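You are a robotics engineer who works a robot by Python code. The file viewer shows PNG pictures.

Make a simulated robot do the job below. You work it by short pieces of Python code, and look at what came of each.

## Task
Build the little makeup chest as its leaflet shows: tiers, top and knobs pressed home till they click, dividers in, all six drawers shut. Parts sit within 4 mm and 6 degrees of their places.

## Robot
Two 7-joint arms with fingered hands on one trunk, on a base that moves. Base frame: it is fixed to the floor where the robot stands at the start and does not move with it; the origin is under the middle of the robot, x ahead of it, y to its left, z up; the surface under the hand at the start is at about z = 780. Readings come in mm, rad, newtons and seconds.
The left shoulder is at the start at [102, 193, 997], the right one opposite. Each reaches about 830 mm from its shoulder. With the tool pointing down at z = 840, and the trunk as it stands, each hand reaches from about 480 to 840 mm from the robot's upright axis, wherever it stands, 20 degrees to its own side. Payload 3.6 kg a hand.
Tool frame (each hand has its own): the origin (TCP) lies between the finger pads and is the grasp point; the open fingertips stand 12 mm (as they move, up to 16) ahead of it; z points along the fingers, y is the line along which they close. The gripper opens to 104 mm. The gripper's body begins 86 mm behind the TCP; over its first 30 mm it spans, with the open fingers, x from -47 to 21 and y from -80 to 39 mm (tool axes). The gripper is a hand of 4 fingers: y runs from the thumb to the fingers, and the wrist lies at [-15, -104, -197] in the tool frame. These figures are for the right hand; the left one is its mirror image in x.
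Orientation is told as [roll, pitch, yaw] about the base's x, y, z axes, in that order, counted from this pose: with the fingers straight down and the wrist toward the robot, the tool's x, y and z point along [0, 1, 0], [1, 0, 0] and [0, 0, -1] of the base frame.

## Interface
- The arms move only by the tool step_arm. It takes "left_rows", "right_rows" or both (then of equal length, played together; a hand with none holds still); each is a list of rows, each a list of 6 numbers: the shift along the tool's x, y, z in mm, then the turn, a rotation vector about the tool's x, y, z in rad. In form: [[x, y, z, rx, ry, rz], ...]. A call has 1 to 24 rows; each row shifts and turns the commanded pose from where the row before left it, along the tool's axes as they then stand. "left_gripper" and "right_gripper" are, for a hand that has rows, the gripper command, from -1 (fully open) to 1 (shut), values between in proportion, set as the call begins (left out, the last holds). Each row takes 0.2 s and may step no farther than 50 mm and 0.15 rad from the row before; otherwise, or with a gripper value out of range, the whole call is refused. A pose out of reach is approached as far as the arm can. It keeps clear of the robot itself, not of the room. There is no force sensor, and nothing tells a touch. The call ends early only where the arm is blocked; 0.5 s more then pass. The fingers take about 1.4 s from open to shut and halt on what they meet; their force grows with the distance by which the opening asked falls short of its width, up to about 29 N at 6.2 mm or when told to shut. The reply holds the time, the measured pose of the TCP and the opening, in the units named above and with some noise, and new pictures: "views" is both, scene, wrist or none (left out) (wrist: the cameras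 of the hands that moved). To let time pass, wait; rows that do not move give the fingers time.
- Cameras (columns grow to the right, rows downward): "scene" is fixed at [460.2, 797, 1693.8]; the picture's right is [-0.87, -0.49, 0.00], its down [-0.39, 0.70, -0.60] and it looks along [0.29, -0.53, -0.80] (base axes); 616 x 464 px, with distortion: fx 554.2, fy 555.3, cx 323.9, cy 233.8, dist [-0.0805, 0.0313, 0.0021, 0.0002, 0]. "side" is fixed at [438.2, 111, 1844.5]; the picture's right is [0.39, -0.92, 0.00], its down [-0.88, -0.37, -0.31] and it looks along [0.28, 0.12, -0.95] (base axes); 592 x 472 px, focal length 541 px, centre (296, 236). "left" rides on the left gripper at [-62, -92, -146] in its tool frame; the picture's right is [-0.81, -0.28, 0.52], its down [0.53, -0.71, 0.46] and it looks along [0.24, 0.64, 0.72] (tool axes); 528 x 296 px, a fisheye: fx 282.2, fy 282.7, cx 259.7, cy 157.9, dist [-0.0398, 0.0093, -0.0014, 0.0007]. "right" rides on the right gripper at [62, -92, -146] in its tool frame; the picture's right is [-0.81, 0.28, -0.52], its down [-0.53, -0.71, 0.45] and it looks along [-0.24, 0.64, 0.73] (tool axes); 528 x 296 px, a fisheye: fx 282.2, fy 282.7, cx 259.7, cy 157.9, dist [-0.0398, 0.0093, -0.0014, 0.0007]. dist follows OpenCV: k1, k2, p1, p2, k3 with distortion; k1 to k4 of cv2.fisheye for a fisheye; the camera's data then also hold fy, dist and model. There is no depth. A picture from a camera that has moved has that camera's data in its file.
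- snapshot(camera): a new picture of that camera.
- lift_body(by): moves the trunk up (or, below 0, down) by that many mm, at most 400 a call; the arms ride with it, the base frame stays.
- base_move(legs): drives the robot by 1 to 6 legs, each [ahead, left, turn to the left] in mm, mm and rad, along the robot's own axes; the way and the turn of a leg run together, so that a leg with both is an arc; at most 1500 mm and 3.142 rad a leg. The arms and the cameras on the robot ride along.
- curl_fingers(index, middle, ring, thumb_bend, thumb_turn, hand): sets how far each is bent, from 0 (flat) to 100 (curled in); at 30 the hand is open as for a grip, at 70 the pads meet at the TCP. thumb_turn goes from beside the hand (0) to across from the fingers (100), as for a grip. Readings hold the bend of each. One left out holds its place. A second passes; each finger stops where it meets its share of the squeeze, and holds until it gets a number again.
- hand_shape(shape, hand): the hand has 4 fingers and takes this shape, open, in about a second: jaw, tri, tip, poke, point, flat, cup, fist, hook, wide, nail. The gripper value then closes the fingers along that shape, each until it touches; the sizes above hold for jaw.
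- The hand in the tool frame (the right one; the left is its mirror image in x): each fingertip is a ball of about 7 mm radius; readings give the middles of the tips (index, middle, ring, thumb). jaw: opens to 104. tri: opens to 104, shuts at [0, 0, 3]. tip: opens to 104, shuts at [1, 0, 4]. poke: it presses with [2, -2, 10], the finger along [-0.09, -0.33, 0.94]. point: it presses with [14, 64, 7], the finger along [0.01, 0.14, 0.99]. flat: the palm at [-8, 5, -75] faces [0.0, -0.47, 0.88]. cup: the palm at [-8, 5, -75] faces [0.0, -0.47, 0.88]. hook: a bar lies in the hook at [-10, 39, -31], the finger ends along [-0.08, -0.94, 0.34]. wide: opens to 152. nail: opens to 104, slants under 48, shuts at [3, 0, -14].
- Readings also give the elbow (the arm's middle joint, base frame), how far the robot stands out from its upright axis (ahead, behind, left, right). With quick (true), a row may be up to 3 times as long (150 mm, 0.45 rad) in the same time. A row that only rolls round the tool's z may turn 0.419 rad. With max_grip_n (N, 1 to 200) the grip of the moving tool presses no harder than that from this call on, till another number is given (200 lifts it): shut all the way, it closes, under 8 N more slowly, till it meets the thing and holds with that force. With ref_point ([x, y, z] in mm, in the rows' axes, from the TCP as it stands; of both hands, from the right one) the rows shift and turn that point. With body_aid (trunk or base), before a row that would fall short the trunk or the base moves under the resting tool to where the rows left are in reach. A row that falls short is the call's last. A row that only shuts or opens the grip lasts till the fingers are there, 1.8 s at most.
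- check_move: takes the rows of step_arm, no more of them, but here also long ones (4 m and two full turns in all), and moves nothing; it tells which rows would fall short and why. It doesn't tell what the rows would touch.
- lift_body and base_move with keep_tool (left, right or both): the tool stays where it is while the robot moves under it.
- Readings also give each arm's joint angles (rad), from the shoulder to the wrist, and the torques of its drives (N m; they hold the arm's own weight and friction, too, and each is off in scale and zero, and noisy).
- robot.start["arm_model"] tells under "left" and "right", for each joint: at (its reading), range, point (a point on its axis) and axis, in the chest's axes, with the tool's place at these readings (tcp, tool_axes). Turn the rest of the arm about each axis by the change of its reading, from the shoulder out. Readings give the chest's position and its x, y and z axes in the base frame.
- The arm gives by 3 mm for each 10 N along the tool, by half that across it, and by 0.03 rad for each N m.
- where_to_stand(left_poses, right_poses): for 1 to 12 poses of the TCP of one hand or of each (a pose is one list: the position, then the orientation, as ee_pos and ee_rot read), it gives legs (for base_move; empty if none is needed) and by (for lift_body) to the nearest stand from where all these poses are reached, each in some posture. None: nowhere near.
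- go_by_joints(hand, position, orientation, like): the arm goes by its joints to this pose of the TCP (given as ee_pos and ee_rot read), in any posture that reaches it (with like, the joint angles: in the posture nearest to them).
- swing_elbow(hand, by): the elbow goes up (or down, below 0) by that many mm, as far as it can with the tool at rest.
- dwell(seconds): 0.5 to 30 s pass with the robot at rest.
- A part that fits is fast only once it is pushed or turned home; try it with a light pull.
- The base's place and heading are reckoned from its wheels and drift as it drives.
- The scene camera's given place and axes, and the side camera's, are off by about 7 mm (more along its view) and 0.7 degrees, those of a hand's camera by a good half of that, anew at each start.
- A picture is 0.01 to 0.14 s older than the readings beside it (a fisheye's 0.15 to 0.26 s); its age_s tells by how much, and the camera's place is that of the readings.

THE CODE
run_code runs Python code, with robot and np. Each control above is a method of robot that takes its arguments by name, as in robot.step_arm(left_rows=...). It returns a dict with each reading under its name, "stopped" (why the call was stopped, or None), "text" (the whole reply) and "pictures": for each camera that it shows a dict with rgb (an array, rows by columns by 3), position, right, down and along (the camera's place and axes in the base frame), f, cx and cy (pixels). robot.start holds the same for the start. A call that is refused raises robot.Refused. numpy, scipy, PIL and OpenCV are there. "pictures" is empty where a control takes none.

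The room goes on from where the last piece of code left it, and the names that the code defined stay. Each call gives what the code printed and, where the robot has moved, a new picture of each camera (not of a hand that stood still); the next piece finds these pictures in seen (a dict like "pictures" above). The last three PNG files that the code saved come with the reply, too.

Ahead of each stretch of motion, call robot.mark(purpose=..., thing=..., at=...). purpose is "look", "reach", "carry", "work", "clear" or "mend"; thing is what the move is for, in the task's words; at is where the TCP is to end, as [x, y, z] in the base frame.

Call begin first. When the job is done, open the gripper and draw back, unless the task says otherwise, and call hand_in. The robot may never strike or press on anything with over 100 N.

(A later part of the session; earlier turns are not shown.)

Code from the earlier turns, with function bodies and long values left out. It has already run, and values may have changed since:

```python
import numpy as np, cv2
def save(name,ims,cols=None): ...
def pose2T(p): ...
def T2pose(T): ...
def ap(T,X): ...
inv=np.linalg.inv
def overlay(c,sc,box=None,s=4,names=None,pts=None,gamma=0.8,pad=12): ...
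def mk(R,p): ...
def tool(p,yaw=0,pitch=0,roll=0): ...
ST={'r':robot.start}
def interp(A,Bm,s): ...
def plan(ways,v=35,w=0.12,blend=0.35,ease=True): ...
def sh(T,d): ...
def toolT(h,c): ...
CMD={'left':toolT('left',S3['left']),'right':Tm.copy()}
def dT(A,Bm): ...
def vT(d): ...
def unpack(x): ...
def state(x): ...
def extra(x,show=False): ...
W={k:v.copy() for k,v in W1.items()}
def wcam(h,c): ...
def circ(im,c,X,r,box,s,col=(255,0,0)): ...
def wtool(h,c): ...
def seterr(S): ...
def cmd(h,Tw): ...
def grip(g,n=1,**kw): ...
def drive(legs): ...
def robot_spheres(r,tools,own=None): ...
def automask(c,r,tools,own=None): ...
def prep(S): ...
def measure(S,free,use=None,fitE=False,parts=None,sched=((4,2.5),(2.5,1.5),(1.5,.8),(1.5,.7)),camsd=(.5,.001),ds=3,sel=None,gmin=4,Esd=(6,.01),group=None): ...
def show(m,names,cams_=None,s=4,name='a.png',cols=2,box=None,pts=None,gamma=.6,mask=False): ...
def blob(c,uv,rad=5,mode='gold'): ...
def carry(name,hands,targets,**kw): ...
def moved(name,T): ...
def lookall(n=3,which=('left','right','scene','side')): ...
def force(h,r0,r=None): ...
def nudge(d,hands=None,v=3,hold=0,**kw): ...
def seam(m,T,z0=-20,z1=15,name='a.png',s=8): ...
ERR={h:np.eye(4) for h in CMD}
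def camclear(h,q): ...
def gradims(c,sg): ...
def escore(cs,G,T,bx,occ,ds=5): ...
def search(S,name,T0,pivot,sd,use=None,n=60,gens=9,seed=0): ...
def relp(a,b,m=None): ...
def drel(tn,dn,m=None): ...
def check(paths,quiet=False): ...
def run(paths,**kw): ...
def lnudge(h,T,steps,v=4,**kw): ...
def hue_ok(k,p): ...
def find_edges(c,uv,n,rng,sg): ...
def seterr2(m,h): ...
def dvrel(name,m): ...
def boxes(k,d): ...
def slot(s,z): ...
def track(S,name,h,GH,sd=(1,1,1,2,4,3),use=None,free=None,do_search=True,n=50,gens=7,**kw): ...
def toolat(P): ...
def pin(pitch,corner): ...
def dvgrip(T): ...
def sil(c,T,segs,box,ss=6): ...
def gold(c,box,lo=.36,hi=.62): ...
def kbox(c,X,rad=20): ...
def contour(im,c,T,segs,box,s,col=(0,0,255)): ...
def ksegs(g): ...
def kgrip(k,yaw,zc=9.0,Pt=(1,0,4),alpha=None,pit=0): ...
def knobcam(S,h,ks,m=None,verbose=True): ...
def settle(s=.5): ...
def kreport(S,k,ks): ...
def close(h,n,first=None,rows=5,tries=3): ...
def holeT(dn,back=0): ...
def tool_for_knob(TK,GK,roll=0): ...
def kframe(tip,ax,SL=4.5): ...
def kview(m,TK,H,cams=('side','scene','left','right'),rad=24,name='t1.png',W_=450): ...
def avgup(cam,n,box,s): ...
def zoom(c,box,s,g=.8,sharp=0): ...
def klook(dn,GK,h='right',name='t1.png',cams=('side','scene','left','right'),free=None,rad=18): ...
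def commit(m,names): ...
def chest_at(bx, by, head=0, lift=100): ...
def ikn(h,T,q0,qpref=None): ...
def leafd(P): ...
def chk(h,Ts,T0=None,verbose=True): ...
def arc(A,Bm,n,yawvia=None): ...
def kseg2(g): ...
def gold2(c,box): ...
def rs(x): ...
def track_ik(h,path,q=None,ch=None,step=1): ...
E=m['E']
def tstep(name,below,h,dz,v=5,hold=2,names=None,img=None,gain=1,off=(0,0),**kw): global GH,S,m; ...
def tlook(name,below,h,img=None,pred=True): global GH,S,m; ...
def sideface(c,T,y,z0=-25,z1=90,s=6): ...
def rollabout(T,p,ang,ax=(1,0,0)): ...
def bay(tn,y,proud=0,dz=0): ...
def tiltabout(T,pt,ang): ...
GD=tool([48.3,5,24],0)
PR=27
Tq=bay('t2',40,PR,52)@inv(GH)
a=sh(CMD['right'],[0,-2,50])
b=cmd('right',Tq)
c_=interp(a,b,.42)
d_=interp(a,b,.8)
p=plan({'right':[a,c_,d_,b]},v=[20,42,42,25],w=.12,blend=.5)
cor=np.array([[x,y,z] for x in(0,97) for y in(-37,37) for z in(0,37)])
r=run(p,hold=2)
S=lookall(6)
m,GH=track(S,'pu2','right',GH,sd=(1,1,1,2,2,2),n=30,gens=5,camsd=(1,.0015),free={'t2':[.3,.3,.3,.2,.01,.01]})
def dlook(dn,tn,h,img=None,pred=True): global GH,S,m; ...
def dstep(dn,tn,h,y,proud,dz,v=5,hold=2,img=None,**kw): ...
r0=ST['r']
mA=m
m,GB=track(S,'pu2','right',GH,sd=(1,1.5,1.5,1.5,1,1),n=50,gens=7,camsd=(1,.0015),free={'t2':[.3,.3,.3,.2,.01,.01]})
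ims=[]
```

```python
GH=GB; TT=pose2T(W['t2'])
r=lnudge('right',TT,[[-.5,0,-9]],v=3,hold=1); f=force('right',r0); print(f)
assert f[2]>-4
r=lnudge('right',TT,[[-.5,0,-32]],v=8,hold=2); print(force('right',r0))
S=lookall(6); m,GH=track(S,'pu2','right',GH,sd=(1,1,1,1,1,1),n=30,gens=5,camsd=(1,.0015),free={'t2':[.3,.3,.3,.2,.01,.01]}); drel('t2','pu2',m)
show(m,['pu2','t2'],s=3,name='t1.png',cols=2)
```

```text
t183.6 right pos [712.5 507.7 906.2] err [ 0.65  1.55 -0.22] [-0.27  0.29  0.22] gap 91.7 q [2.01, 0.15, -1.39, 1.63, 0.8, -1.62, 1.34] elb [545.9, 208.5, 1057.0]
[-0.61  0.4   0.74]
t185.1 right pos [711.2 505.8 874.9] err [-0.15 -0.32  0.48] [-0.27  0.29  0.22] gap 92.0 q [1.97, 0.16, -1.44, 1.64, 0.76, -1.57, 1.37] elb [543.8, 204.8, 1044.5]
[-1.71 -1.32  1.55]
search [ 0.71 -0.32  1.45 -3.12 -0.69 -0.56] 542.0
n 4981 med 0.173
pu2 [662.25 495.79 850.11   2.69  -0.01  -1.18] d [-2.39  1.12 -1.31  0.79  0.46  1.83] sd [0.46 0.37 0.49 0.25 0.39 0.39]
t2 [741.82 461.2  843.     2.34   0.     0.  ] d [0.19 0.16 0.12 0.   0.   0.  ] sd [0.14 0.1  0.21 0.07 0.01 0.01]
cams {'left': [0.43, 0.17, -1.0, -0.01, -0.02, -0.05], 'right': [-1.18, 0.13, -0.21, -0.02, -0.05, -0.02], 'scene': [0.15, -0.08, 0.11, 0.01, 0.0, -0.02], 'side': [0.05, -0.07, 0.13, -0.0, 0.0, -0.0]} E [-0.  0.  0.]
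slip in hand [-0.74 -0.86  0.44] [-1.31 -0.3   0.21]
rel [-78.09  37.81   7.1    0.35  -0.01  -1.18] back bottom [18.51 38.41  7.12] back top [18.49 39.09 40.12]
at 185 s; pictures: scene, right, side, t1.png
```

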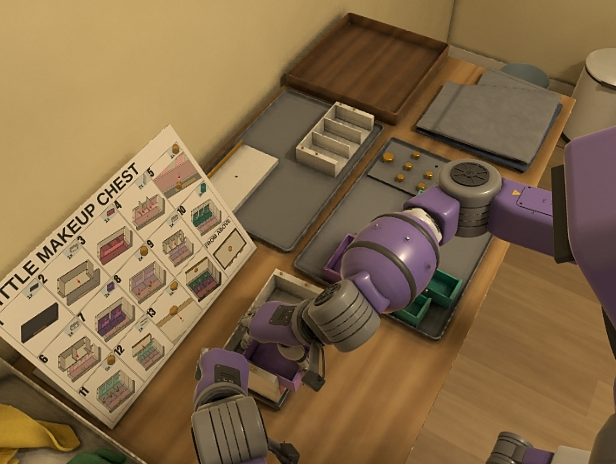

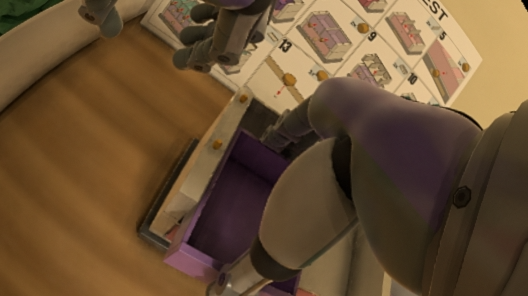

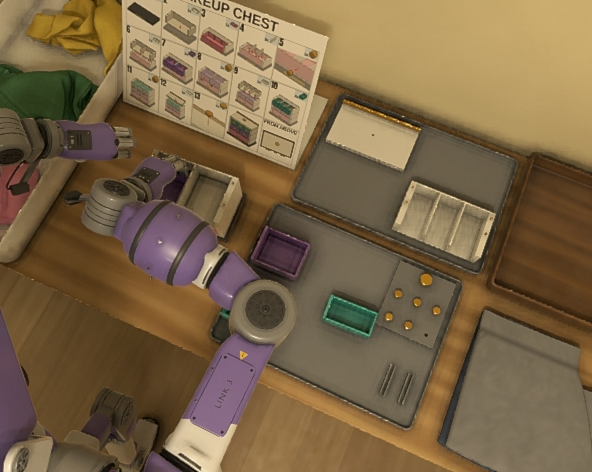

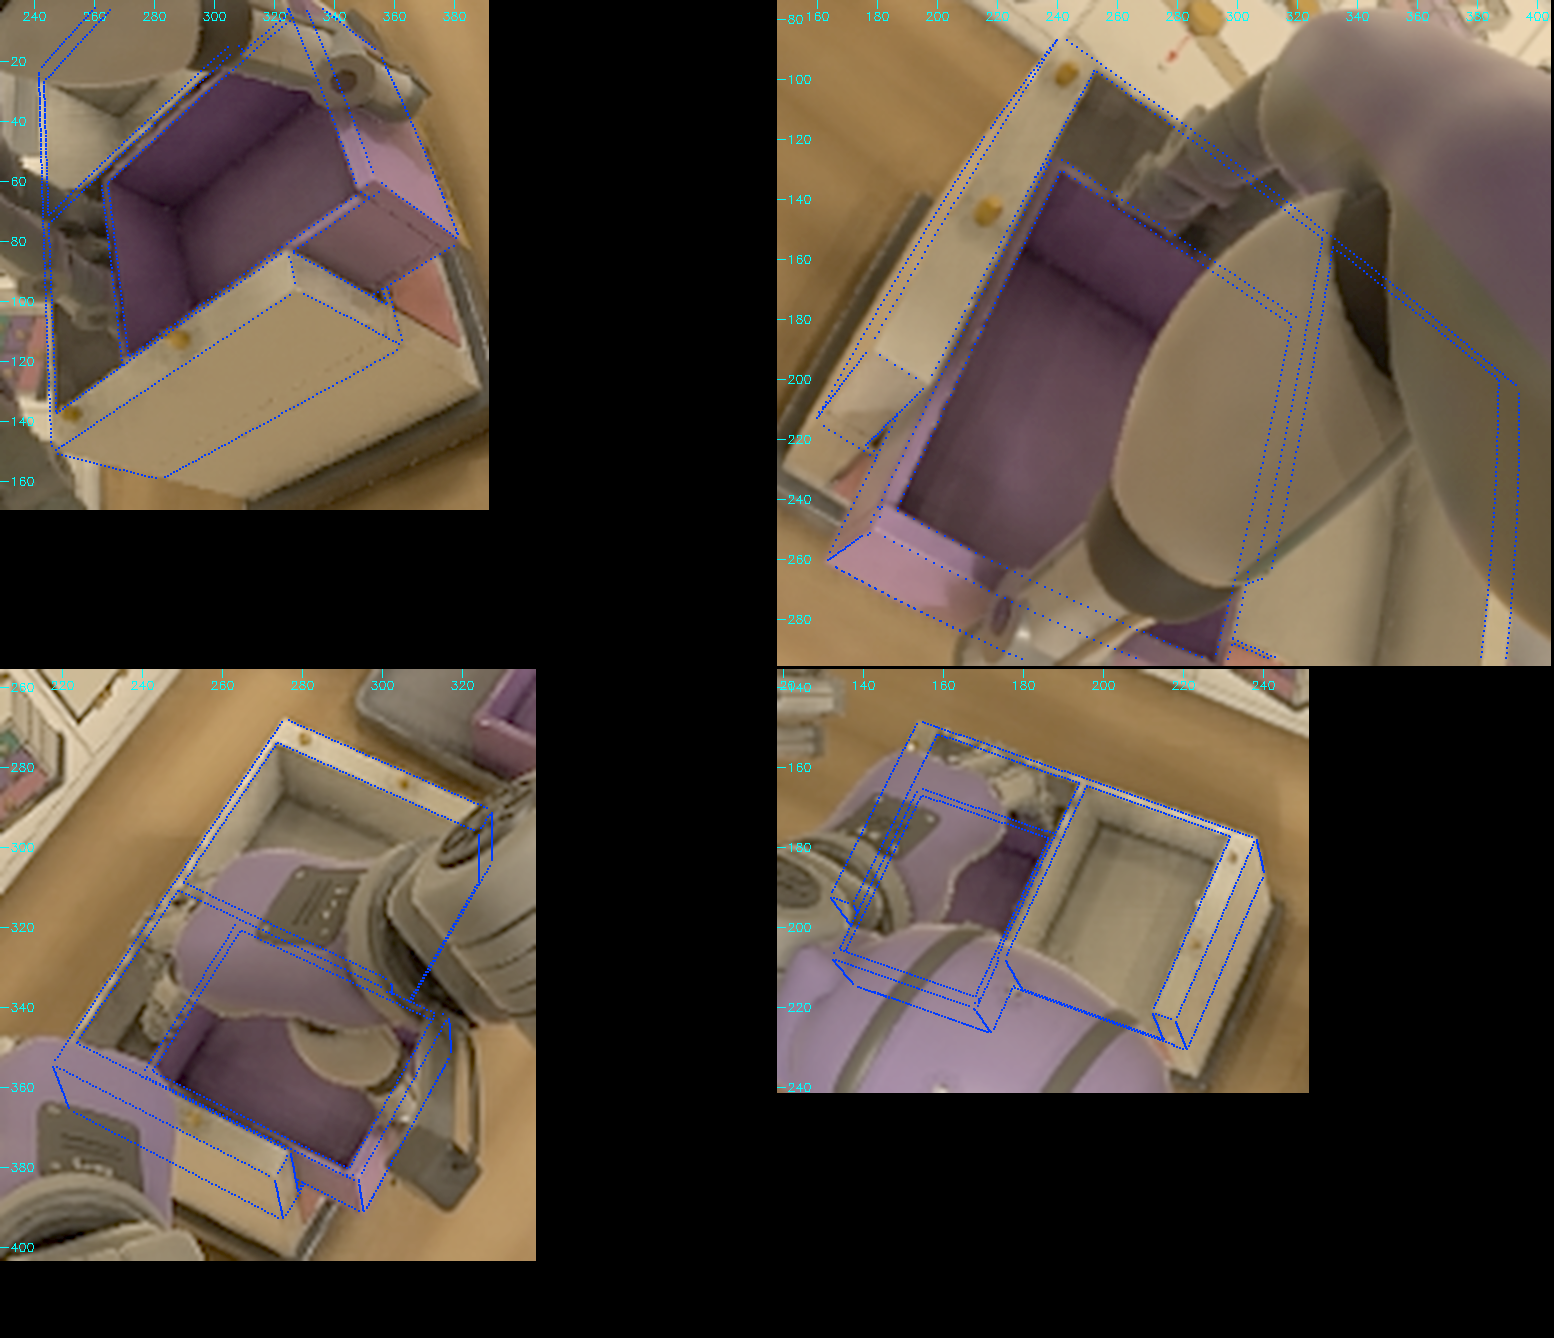

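```python
r=lnudge('right',TT,[[0,1,-3.8]],v=3,show=False); print(force('right',r0))
r=run({'right':[CMD['right']]*3},grip={'right':-1},max_grip_n=200); print(r['right_fingertips'],force('right',r0))
assert r['right_fingertips'][3][1]<-57 and r['right_fingertips'][1][1]>56
robot.mark(purpose='work',thing='push the first purple drawer shut with the thumb',at=list(sh(CMD['right'],[30,0,20])[:3,3]))
Tt=sh(tiltabout(CMD['right'],[0,-59.4,2],-15),[0,0,4])
r=run(plan({'right':[Tt]},v=10,w=.06),hold=1); print(force('right',r0))
S=lookall(6); W['pu2']=T2pose(bay('t2',39,28)); m=measure(S,{'pu2':[2,1,.3,1,.3,.3],'t2':[.3,.3,.3,.2,.01,.01]},camsd=(1,.0015)); drel('t2','pu2',m); W['pu2']=m['W']['pu2']
print(ap(inv(pose2T(m['W']['t2']))@m['tools']['right'],ST['r']['right_fingertips']))
```

```text
[ 0.12  0.66 -2.63]
t187.5 right pos [711.4 507.1 870.7] err [ 0.1  -0.02  0.08] [-0.27  0.29  0.22] gap 102.3 q [1.97, 0.16, -1.44, 1.63, 0.75, -1.57, 1.37] elb [545.7, 206.3, 1041.7]
[[7.4, 59.1, 1.8], [-11.7, 59.3, 4.4], [-28.2, 59.7, 0.0], [-0.4, -61.2, 0.8]] [-0.36  0.21 -1.21]
t189.2 right pos [708.2 507.9 890.1] err [-0.34  0.83  0.21] [-0.15  0.34 -0.05] gap 101.0 q [1.98, 0.19, -1.53, 1.82, 0.5, -1.62, 1.54] elb [543.7, 200.8, 1042.6]
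[ 1.87  0.37 -1.77]
n 5372 med 0.171
pu2 [662.65 496.92 846.47   2.51  -0.24  -0.06] d [ 0.55  0.1   0.18  0.18 -0.24 -0.06] sd [0.26 0.31 0.25 0.25 0.19 0.25]
t2 [741.9  460.95 842.85   2.36   0.     0.  ] d [ 0.27 -0.09 -0.03  0.02  0.    0.  ] sd [0.13 0.1  0.19 0.07 0.01 0.01]
cams {'left': [0.49, 0.27, -1.05, 0.0, 0.0, -0.02], 'right': [-1.88, 0.75, -0.73, -0.04, -0.04, -0.08], 'scene': [0.18, -0.15, 0.21, 0.0, -0.0, -0.03], 'side': [0.07, -0.06, 0.22, -0.0, 0.0, -0.0]} E [-0.  0.  0.]
rel [-77.71  39.2    3.61   0.16  -0.24  -0.06] back bottom [18.89 39.46  4.01] back top [18.75 39.5  37.01]
[[ 23.75  51.62  58.67]
 [ 25.96  33.9   58.04]
 [ 25.12  17.43  62.47]
 [-88.66  45.46  29.15]]
at 189 s; pictures: scene, right, side
```

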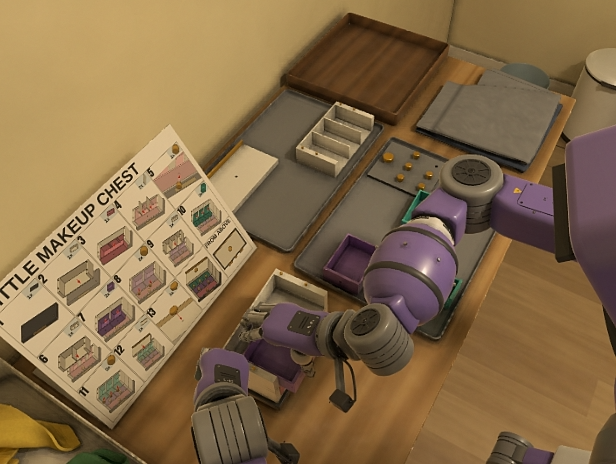

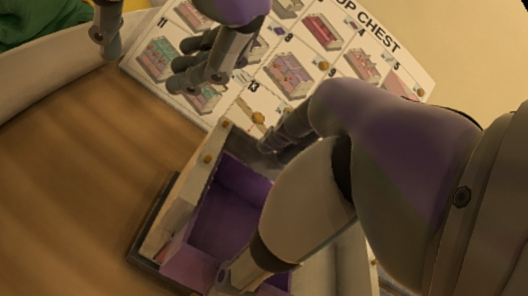

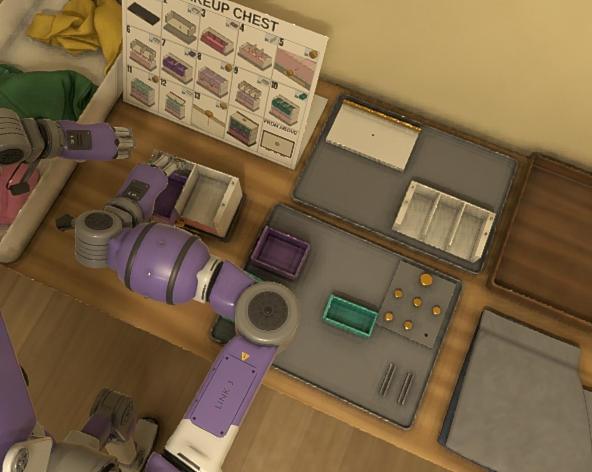

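```python
r1=ST['r']
r=lnudge('right',TT,[[28,-3,0],[33.5,-3,0]],v=[9,3],hold=2); print(force('right',r1))
S=lookall(6); W['pu2']=T2pose(bay('t2',39.5,0.5)); m=measure(S,{'pu2':[2,1,.3,1,.3,.3],'t2':[.3,.3,.3,.2,.01,.01]},camsd=(1,.0015)); drel('t2','pu2',m); W['pu2']=m['W']['pu2']
print(ap(inv(pose2T(m['W']['t2']))@m['tools']['right'],ST['r']['right_fingertips'])); show(m,['pu2','t2'],s=3,name='t2.png',cols=2)
```

```text
t190.8 right pos [742.5 506.  889.8] err [ 0.35  0.38 -0.08] [-0.15  0.45  0.  ] gap 101.2 q [1.98, 0.18, -1.52, 1.7, 0.5, -1.52, 1.47] elb [544.6, 200.4, 1044.5]
[-0.59 -0.82  2.81]
n 5333 med 0.182
pu2 [691.42 497.37 846.47   2.28  -0.18   0.07] d [ 1.86 -1.08  0.19 -0.05 -0.18  0.07] sd [0.33 0.43 0.27 0.37 0.2  0.26]
t2 [741.96 461.39 842.93   2.21   0.     0.  ] d [ 0.33  0.35  0.05 -0.13  0.    0.  ] sd [0.13 0.1  0.19 0.08 0.01 0.01]
cams {'left': [0.35, 0.34, -0.61, 0.02, 0.02, -0.06], 'right': [-0.64, -0.9, -0.33, 0.08, -0.12, 0.04], 'scene': [0.06, -0.06, 0.07, 0.01, 0.0, -0.01], 'side': [0.03, -0.09, 0.05, 0.0, -0.0, 0.0]} E [-0.  0.  0.]
rel [-49.12  37.89   3.54   0.08  -0.18   0.07] back bottom [47.48 38.03  3.85] back top [47.38 37.99 36.85]
[[ 56.99  47.76  59.1 ]
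 [ 59.3   30.06  58.46]
 [ 58.55  13.58  62.9 ]
 [-57.97  41.6   29.57]]
at 191 s; pictures: scene, right, side, t2.png
```

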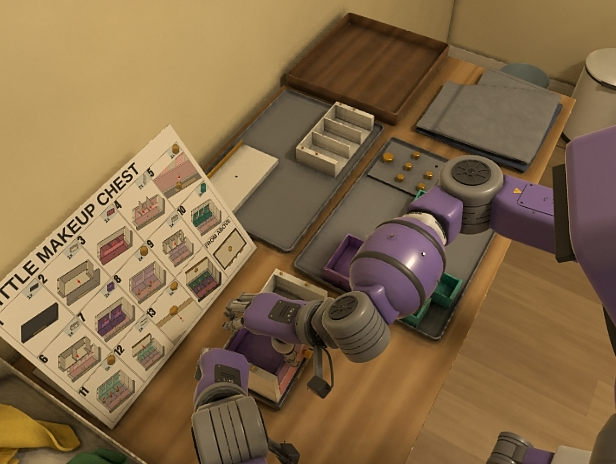

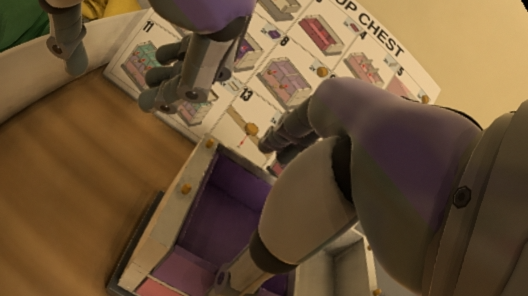

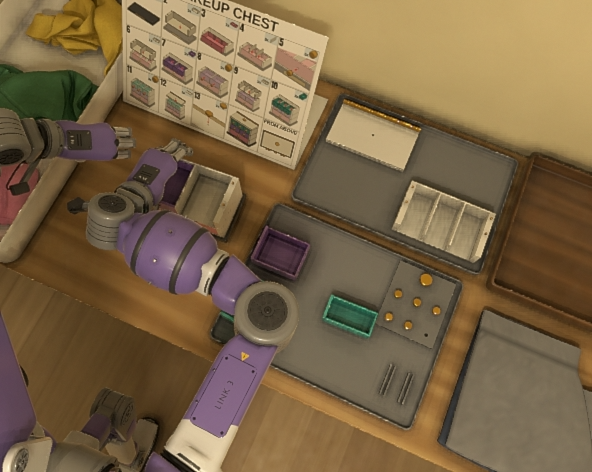

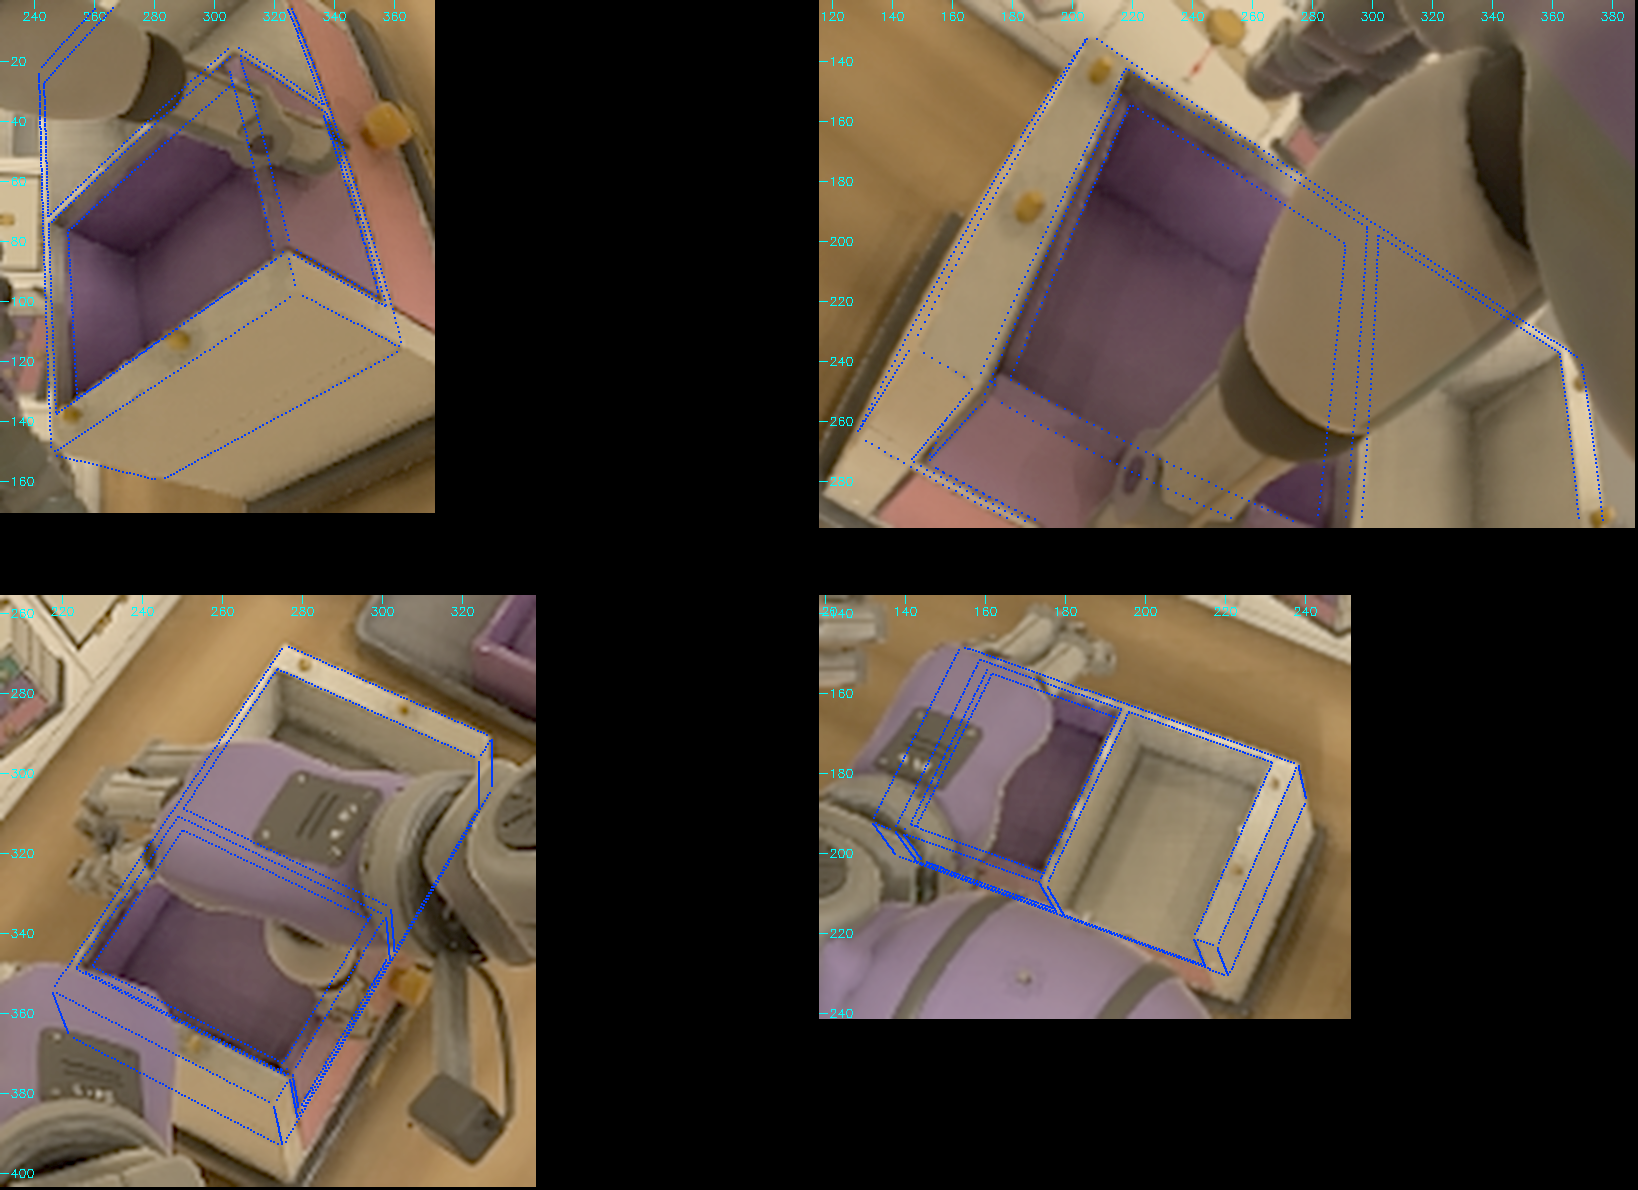

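```python
seterr2(m,'right'); Tp=pose2T(W['pu1'])@GD
robot.mark(purpose='reach',thing='second purple drawer',at=list((inv(E)@Tp)[:3,3]))
a=sh(CMD['right'],[-14,-6,38]); b=cmd('right',sh(Tp,[0,0,45])); c_=interp(a,b,.45); c_[2,3]=a[2,3]+2; d_=interp(a,b,.85); d_[2,3]=a[2,3]-18
p=plan({'right':[a,c_,d_,b]},v=[20,42,42,30],w=.14,blend=.5)
tp=np.array(ST['r']['right_fingertips'])
for T in p['right']:
    P=ap(inv(TT)@E@T@ERR['right'],tp); print(P[3].round(),P[1].round(),end=' | ')
check(p)
```

```text
[-61.  41.  39.] [56. 29. 68.] | [-68.  38.  56.] [50. 25. 85.] | [-72.  31.  66.] [44. 11. 94.] | [-74.  20.  70.] [ 40. -13.  95.] | [-74.   8.  71.] [ 35. -41.  94.] | [-73.  -5.  73.] [ 29. -67.  93.] | [-71. -18.  74.] [ 22. -93.  92.] | [-68. -31.  75.] [  14. -119.   89.] | [-65. -46.  74.] [   6. -143.   86.] | [-61. -61.  72.] [  -3. -167.   81.] | [-56. -77.  70.] [ -12. -190.   76.] | [-50. -94.  67.] [ -22. -212.   70.] | [ -45. -111.   59.] [ -31. -231.   60.] | [ -40. -127.   43.] [ -40. -248.   42.] | [ -35. -142.   20.] [ -47. -263.   18.] | [ -33. -150.   10.] [ -51. -270.    7.] | 16 rows: every row is in reach
at 191 s; pictures: scene, side
```

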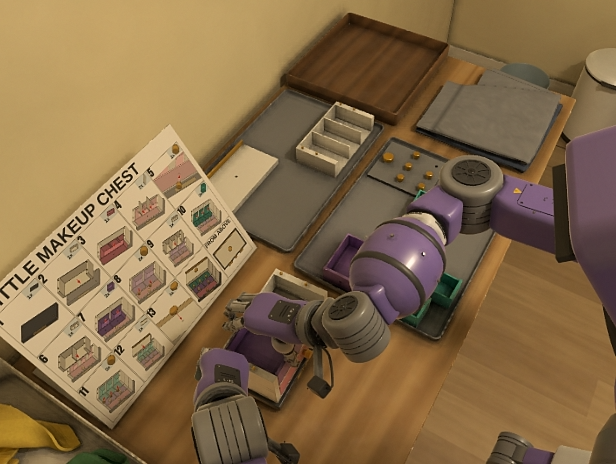

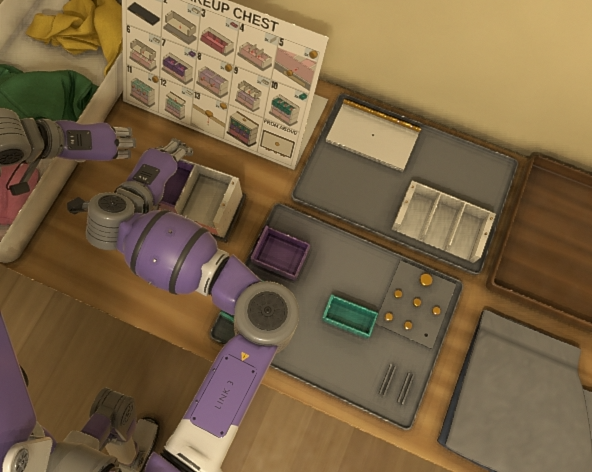

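```python
r=run(p,hold=2)
S=lookall(6); m=measure(S,{'pu1':[1.5,1.5,.1,1,.1,.1],'pu2':[2,1,.3,1,.3,.3],'t2':[.3,.3,.3,.2,.01,.01]},camsd=(1.5,.002)); drel('t2','pu2',m); commit(m,['pu1','pu2']); seterr2(m,'right'); print(ERR['right'][:3,3])
show(m,['pu1','pu2'],['right','left','side','scene'],s=2,name='a.png',cols=2)
```

```text
t194.5 right pos [715.4 253.2 854.5] err [1.34 0.78 0.59] [-0.37  0.07 -0.18] gap 102.6 q [2.32, 0.37, -1.98, 1.47, 1.45, -1.83, 2.62] elb [537.1, 140.4, 1134.2]
n 6932 med 0.192
pu1 [709.34 297.16 785.08 -90.39   0.04   0.06] d [ 0.08 -0.06 -0.    0.05 -0.    0.01] sd [0.28 0.29 0.1  0.22 0.1  0.1 ]
pu2 [691.45 497.08 846.62   2.78  -0.45   0.04] d [ 0.03 -0.28  0.15  0.5  -0.27 -0.03] sd [0.21 0.25 0.23 0.21 0.18 0.21]
t2 [742.03 461.01 842.76   2.4    0.     0.  ] d [ 0.4  -0.03 -0.12  0.06  0.    0.  ] sd [0.11 0.12 0.18 0.07 0.01 0.01]
cams {'left': [-0.15, 0.24, -1.41, 0.02, 0.07, -0.01], 'right': [-0.94, 0.51, 0.82, 0.1, -0.08, -0.15], 'scene': [0.14, -0.16, 0.23, 0.0, -0.0, 0.01], 'side': [0.04, -0.08, -0.03, 0.0, -0.0, 0.02]} E [-0.  0.  0.]
rel [-49.03  38.15   3.85   0.38  -0.45   0.03] back bottom [47.57 38.8   4.62] back top [47.31 38.78 37.62]
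[ 1.61 -1.5  -0.17]
at 195 s; pictures: scene, right, side, a.png
```

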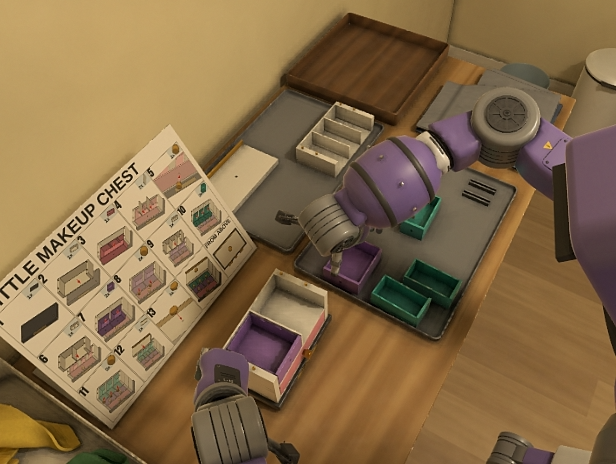

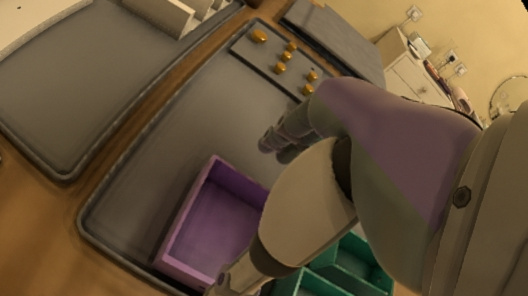

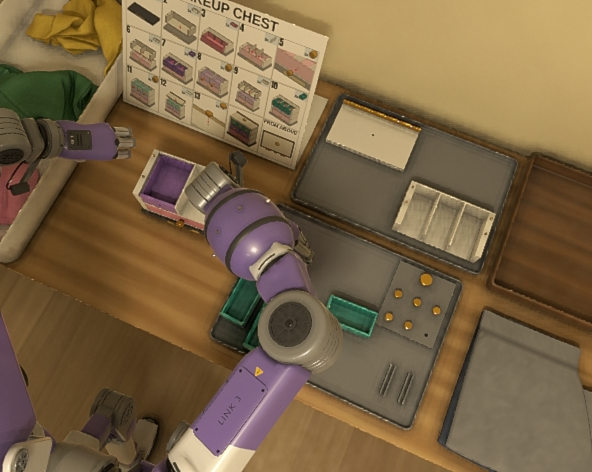

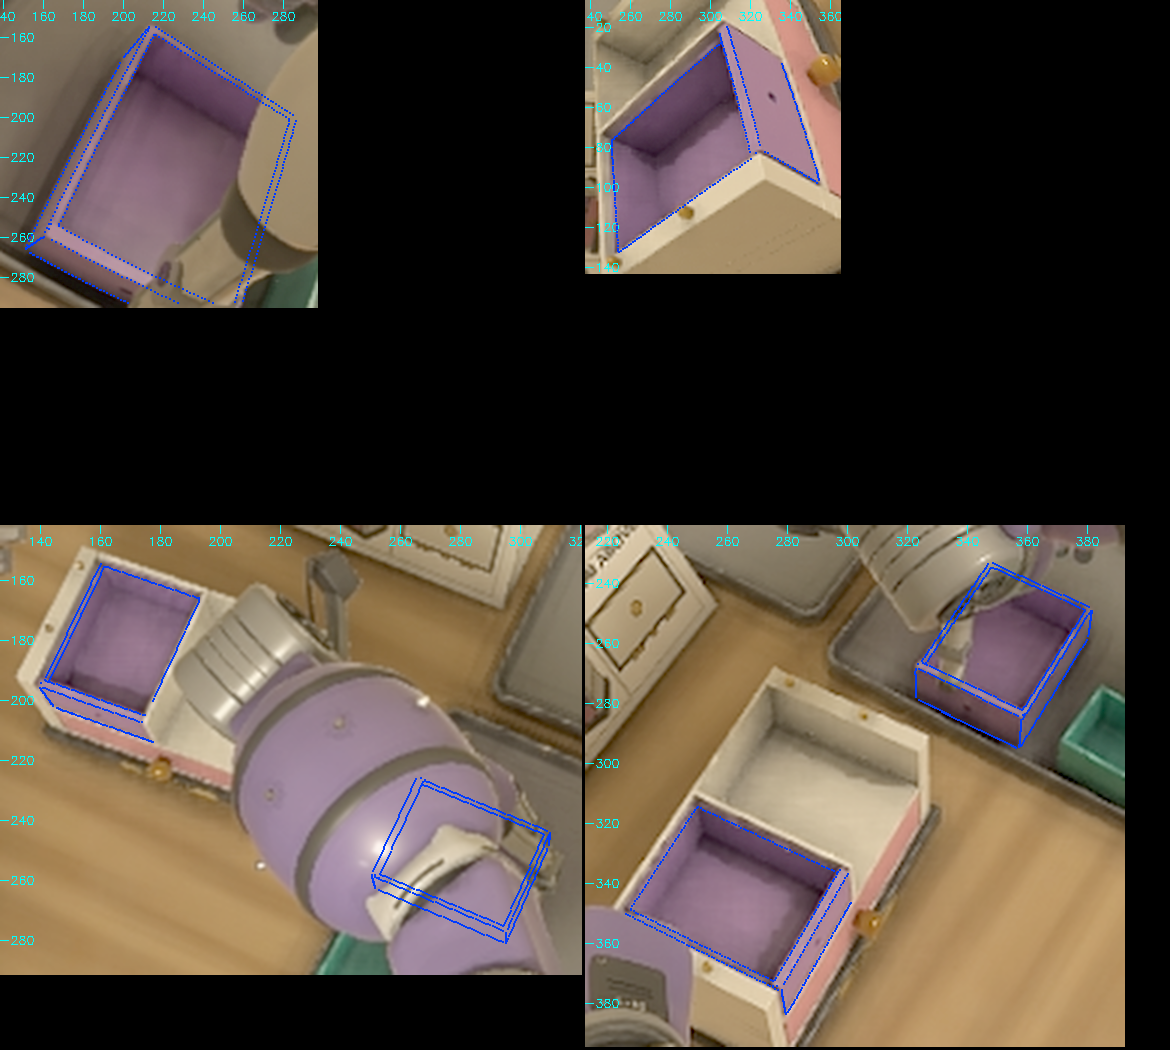

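```python
GD=tool([48.3,5,26],0); Tp=pose2T(W['pu1'])@GD; r0=ST['r']
p=plan({'right':[cmd('right',sh(Tp,[0,0,26])),cmd('right',Tp)]},v=[12,9],blend=.3); r=run(p,hold=1); print(force('right',r0))
S=lookall(4,('right','side','scene')); m=measure(S,{'pu1':[1,1,.1,1,.1,.1]},camsd=(1,.0015))
print(ap(inv(pose2T(m['W']['pu1']))@m['tools']['right'],r['right_fingertips']))
```

```text
t196.4 right pos [714.1 250.9 812.4] err [ 0.01 -0.39  1.53] [-0.48  0.28 -0.18] gap 102.6 q [2.23, 0.37, -1.99, 1.45, 1.4, -1.77, 2.64] elb [538.6, 136.4, 1109.4]
[ 0.65  0.55 -4.47]
n 5152 med 0.179
pu1 [709.09 297.56 785.08 -90.44   0.04   0.07] d [-0.25  0.4   0.   -0.06 -0.01  0.01] sd [0.3  0.39 0.1  0.28 0.1  0.1 ]
cams {'right': [-0.89, -0.19, 0.2, 0.02, 0.02, -0.04], 'scene': [0.21, -0.08, 0.25, 0.01, -0.0, -0.0], 'side': [0.03, -0.08, -0.08, 0.0, -0.01, 0.01]} E [ 0. -0.  0.]
[[106.84   9.93  22.99]
 [108.73  -7.08  21.46]
 [109.22 -24.26  26.22]
 [-10.37   4.78  25.36]]
at 196 s; pictures: scene, right, side
```

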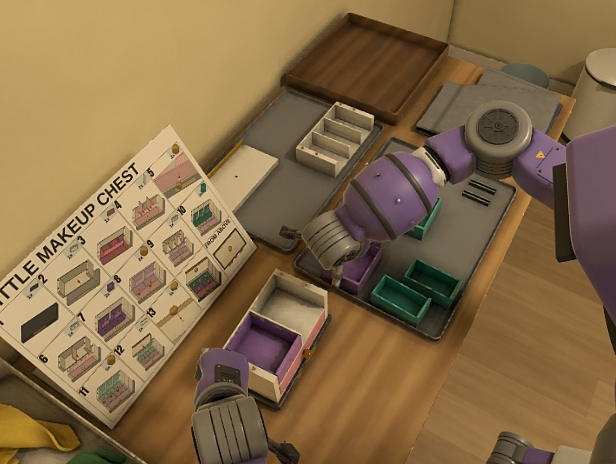

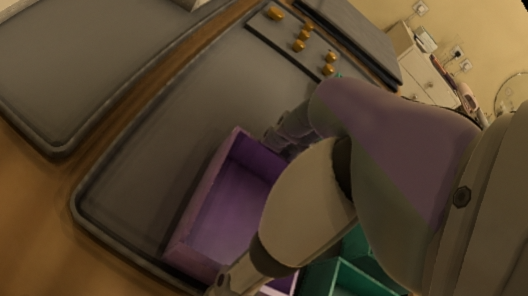

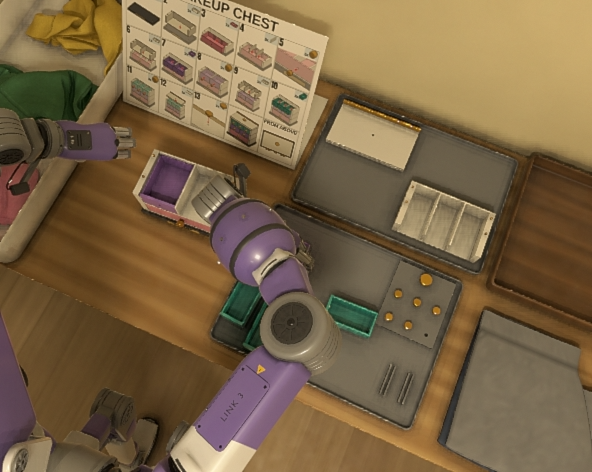

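```python
seterr2(m,'right'); GH=inv(m['tools']['right'])@pose2T(W['pu1'])
r=close('right',14,rows=4); assert 88<r['right_finger_gap']<97
PR=27
Tq=bay('t2',-40,PR,50)@inv(GH)
robot.mark(purpose='carry',thing='second purple drawer into the right bay of tier 2',at=list((inv(E)@bay('t2',-40,PR)@inv(GH))[:3,3]))
a=sh(CMD['right'],[0,0,45]); b=cmd('right',Tq); c_=interp(a,b,.35); c_[:3,3]=[a[0,3],a[1,3]+25,b[2,3]+14]; d_=interp(a,b,.8); d_[2,3]=b[2,3]+12
p=plan({'right':[a,c_,d_,b]},v=[20,35,35,25],w=.13,blend=.5)
for T in p['right']:
    P=ap(E@T@ERR['right']@GH,cor); print(P[:,1].max().round(),P[:,2].min().round(),end=' | ')
    assert P[:,1].max()<352 or P[:,2].min()>895
r=run(p,hold=2); print(r['right_fingertips'])
S=lookall(6); m,GH=track(S,'pu1','right',GH,sd=(1,1,1,2,2,2),n=40,gens=6,camsd=(1,.0015),free={'t2':[.3,.3,.3,.2,.01,.01]}); drel('t2','pu1',m)
show(m,['pu1','t2'],s=3,name='t1.png',cols=2)
```

```text
gap 91.3 [[6.1, 50.7, 4.0], [-11.1, 51.9, 4.4], [-28.9, 52.0, -0.6], [0.5, -57.8, 2.3]]
297.0 796.0 | 297.0 815.0 | 301.0 834.0 | 309.0 853.0 | 317.0 871.0 | 326.0 887.0 | 337.0 899.0 | 351.0 907.0 | 368.0 909.0 | 386.0 909.0 | 404.0 909.0 | 420.0 908.0 | 433.0 907.0 | 444.0 903.0 | 452.0 898.0 | 459.0 896.0 | t201.6 right pos [716.5 426.9 921.6] err [-0.22 -0.44 -0.5 ] [-0.11  0.13 -0.2 ] gap 92.1 q [2.44, 0.38, -1.85, 1.8, 1.16, -1.25, 1.5] elb [525.8, 137.8, 1173.3]
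[[6.4, 51.8, 3.8], [-11.1, 51.9, 4.4], [-28.4, 53.1, -0.3], [0.0, -57.1, 1.7]]
search [ 0.34 -0.08 -0.08  2.78 -1.   -0.83] 832.0
n 6344 med 0.212
pu1 [667.5  420.27 895.29   1.55  -0.93   1.56] d [ 0.45 -0.07 -0.14  0.34 -0.51 -1.38] sd [0.4  0.27 0.52 0.2  0.43 0.3 ]
t2 [742.06 461.   842.9    2.37   0.     0.  ] d [ 0.44 -0.04  0.02  0.04  0.   -0.  ] sd [0.1  0.09 0.16 0.07 0.01 0.01]
cams {'left': [0.15, 0.35, -1.19, 0.04, 0.05, 0.0], 'right': [-0.42, -0.61, -1.03, 0.03, -0.05, -0.0], 'scene': [0.13, -0.11, 0.18, 0.0, -0.0, -0.0], 'side': [0.08, -0.09, 0.11, 0.0, -0.0, 0.01]} E [-0.  0. -0.]
slip in hand [ 1.48  0.62 -1.97] [ 1.35 -1.51 -0.54]
rel [-76.19 -37.6   52.39  -0.82  -0.93   1.55] back bottom [ 20.38 -38.99  53.96] back top [ 19.83 -39.88  86.95]
at 202 s; pictures: scene, right, side, t1.png
```

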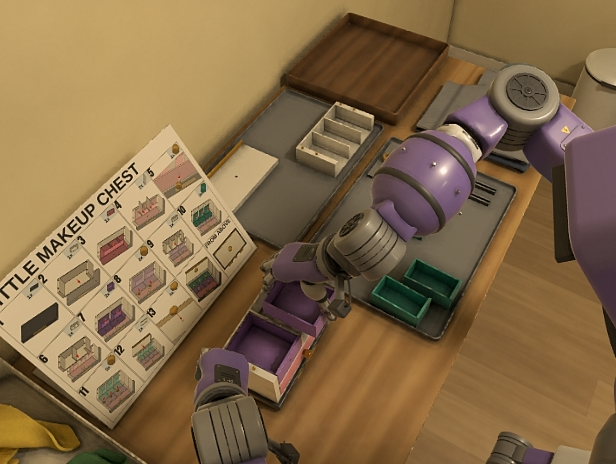

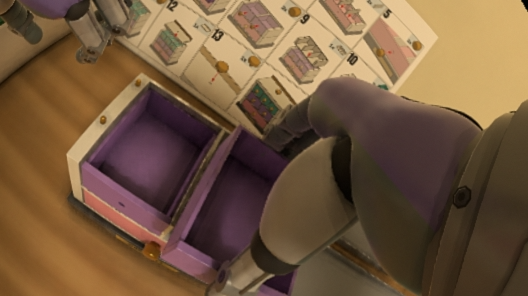

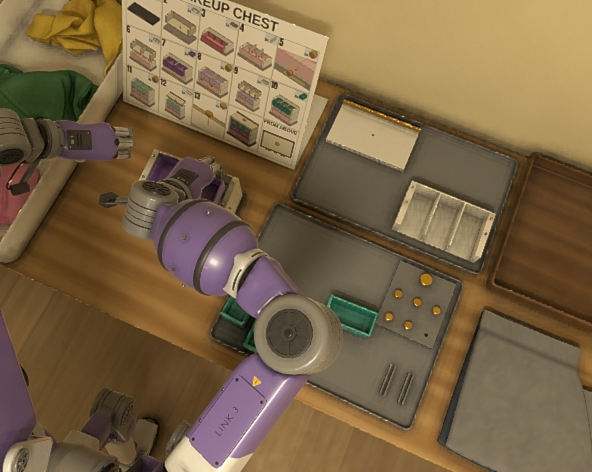

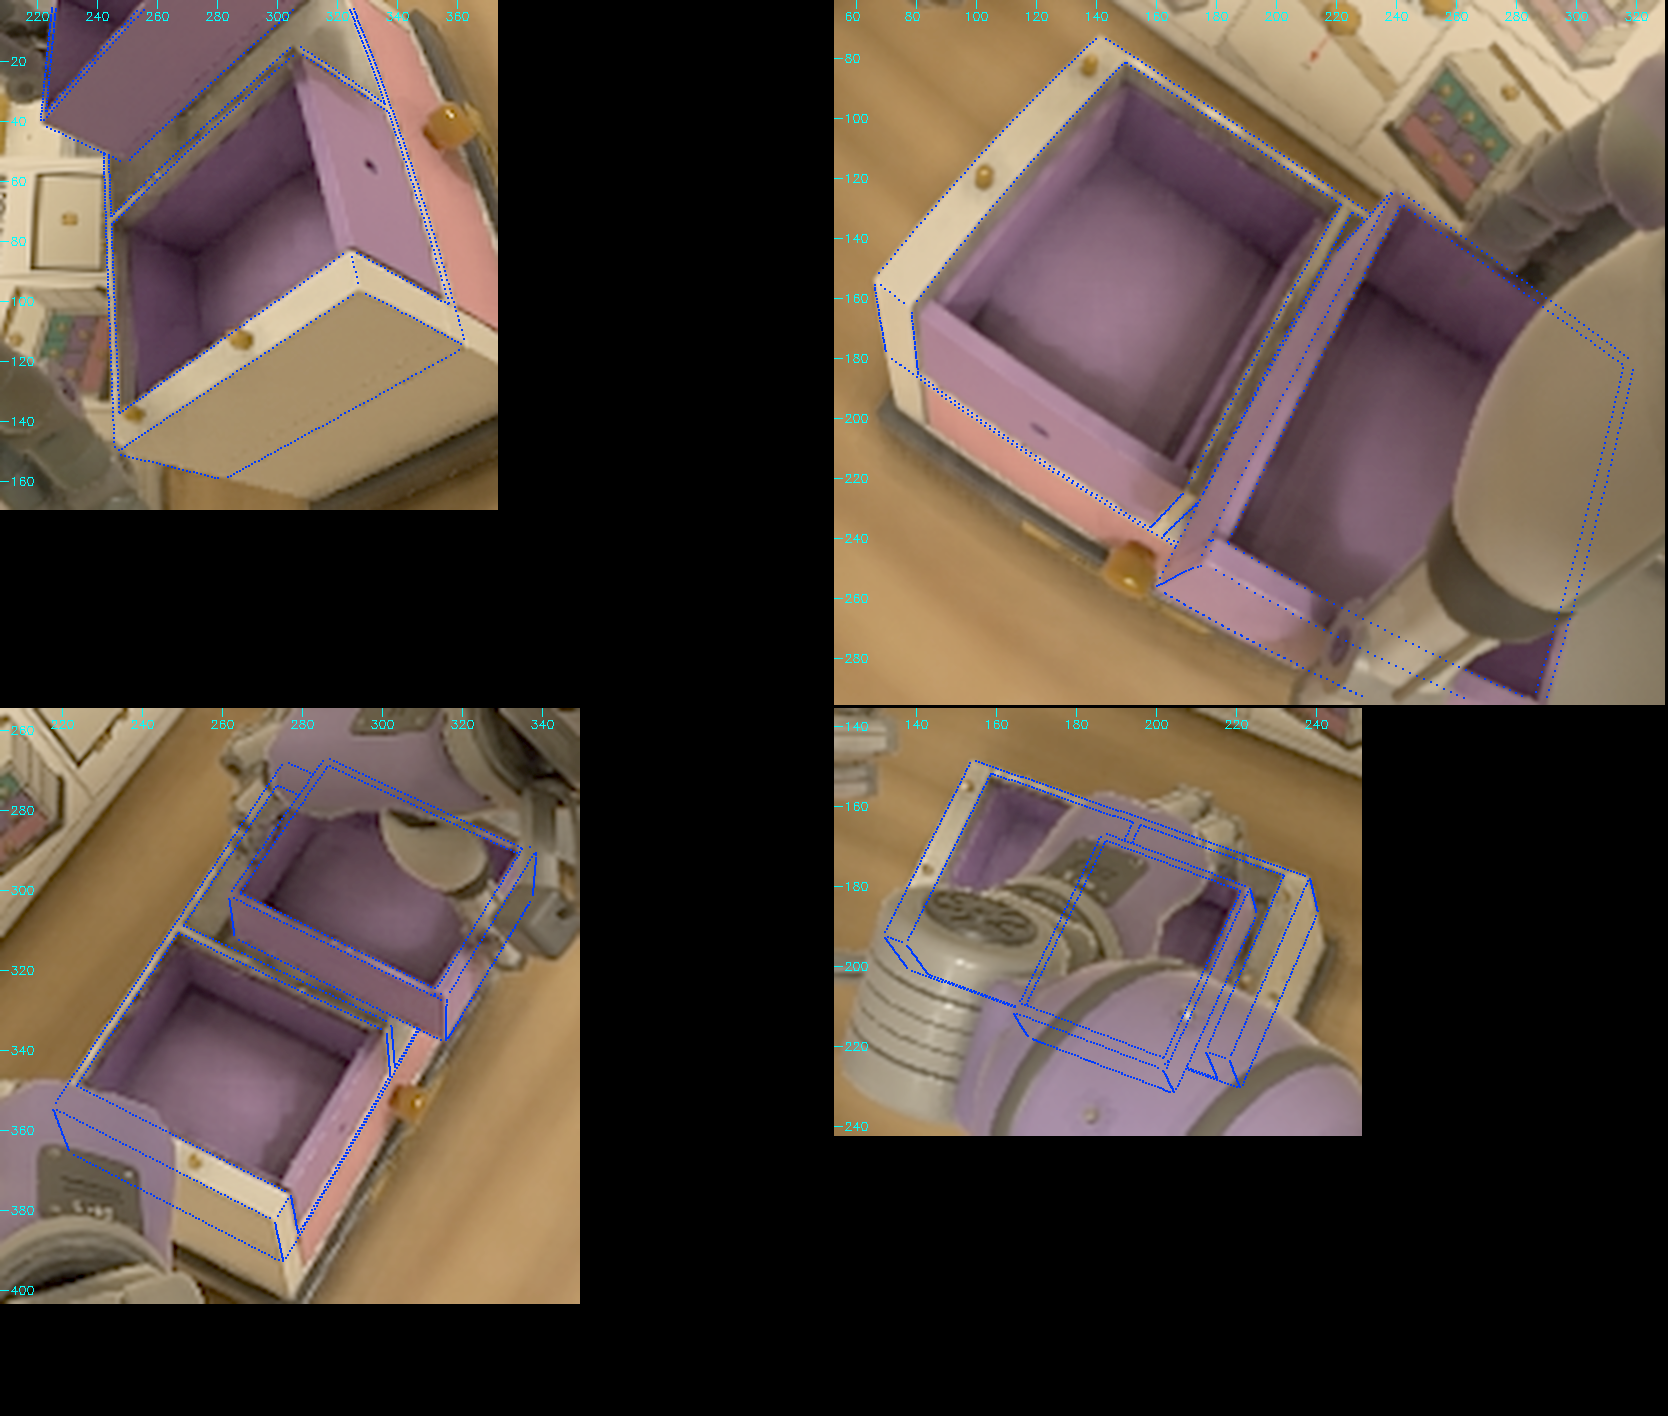

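```python
import io,contextlib
def quiet(f,*a,**k):
    with contextlib.redirect_stdout(io.StringIO()): return f(*a,**k)
def multifit(S,name,T0,free,starts,sd=(1.5,1.5,1.5,1.5,1,1)):
    out=[]
    for d in starts:
        W[name]=T2pose(T0@mk(np.eye(3),[48,0,25])@vT(np.r_[d[:3],np.radians(d[3:])])@mk(np.eye(3),[-48,0,-25]))
        mm=quiet(measure,S,dict({name:list(sd)},**free),camsd=(1,.0015),sched=((2.5,1.3),(1.5,.8),(1.2,.6)))
        cs=list(mm['cams'].values()); G=[gradims(c,.7) for c in cs]; T,bx=mm['sc'][name]
        sc=escore(cs,G,T,bx,[v for k,v in mm['sc'].items() if k!=name and np.linalg.norm(v[0][:3,3]-T[:3,3])<150],2)
        out.append((sc,mm)); 
    out.sort(key=lambda o:-o[0]); W[name]=out[0][1]['W'][name]; return out
STARTS=[[0,0,0,0,0,0],[0,1,0,0,0,0],[0,-1,0,0,0,0],[1,0,1,0,0,0],[-1,0,-1,0,0,0],[0,0,0,1.2,0,0],[0,0,0,-1.2,0,0]]
T0=pose2T(W['pu1']); lv=W['pu1'].copy(); lv[4:]=0; lv[1]-=.7; lv[2]+=.7
out=multifit(S,'pu1',pose2T(lv),{'t2':[.3,.3,.3,.2,.01,.01]},STARTS)
for sc,mm in out: print(round(sc),end=' '); drel('t2','pu1',mm)
m=out[0][1]
ims=[]
for mm in(out[0][1],out[-1][1]):
    for k in('left','right','scene'): ims.append(overlay(mm['cams'][k],mm['sc'],{'left':(210,0,330,70),'right':(150,115,270,275),'scene':(255,260,345,345)}[k],5 if k!='scene' else 7,['pu1'],None,.6))
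save('a.png',ims,3)
```

```text
2163 rel [-76.33 -37.63  52.6   -0.87  -0.75   1.39] back bottom [ 20.25 -39.09  53.86] back top [ 19.81 -39.88  86.85]
2163 rel [-76.3  -37.75  52.69  -0.81  -0.73   1.21] back bottom [ 20.29 -39.11  53.92] back top [ 19.86 -39.8   86.91]
2162 rel [-76.3  -37.69  52.61  -0.82  -0.72   1.35] back bottom [ 20.28 -39.07  53.82] back top [ 19.85 -39.84  86.81]
2161 rel [-76.32 -37.65  52.65  -0.85  -0.74   1.34] back bottom [ 20.26 -39.08  53.9 ] back top [ 19.83 -39.84  86.89]
2160 rel [-76.38 -37.66  52.6   -0.85  -0.68   1.39] back bottom [ 20.21 -39.09  53.75] back top [ 19.8  -39.89  86.74]
2148 rel [-76.23 -37.53  52.79  -0.91  -0.44   1.5 ] back bottom [ 20.36 -39.07  53.53] back top [ 20.09 -39.93  86.52]
2137 rel [-76.22 -37.56  53.32  -0.98  -0.08   1.29] back bottom [ 20.36 -39.22  53.45] back top [ 20.3  -39.96  86.45]
at 202 s; pictures: a.png
```

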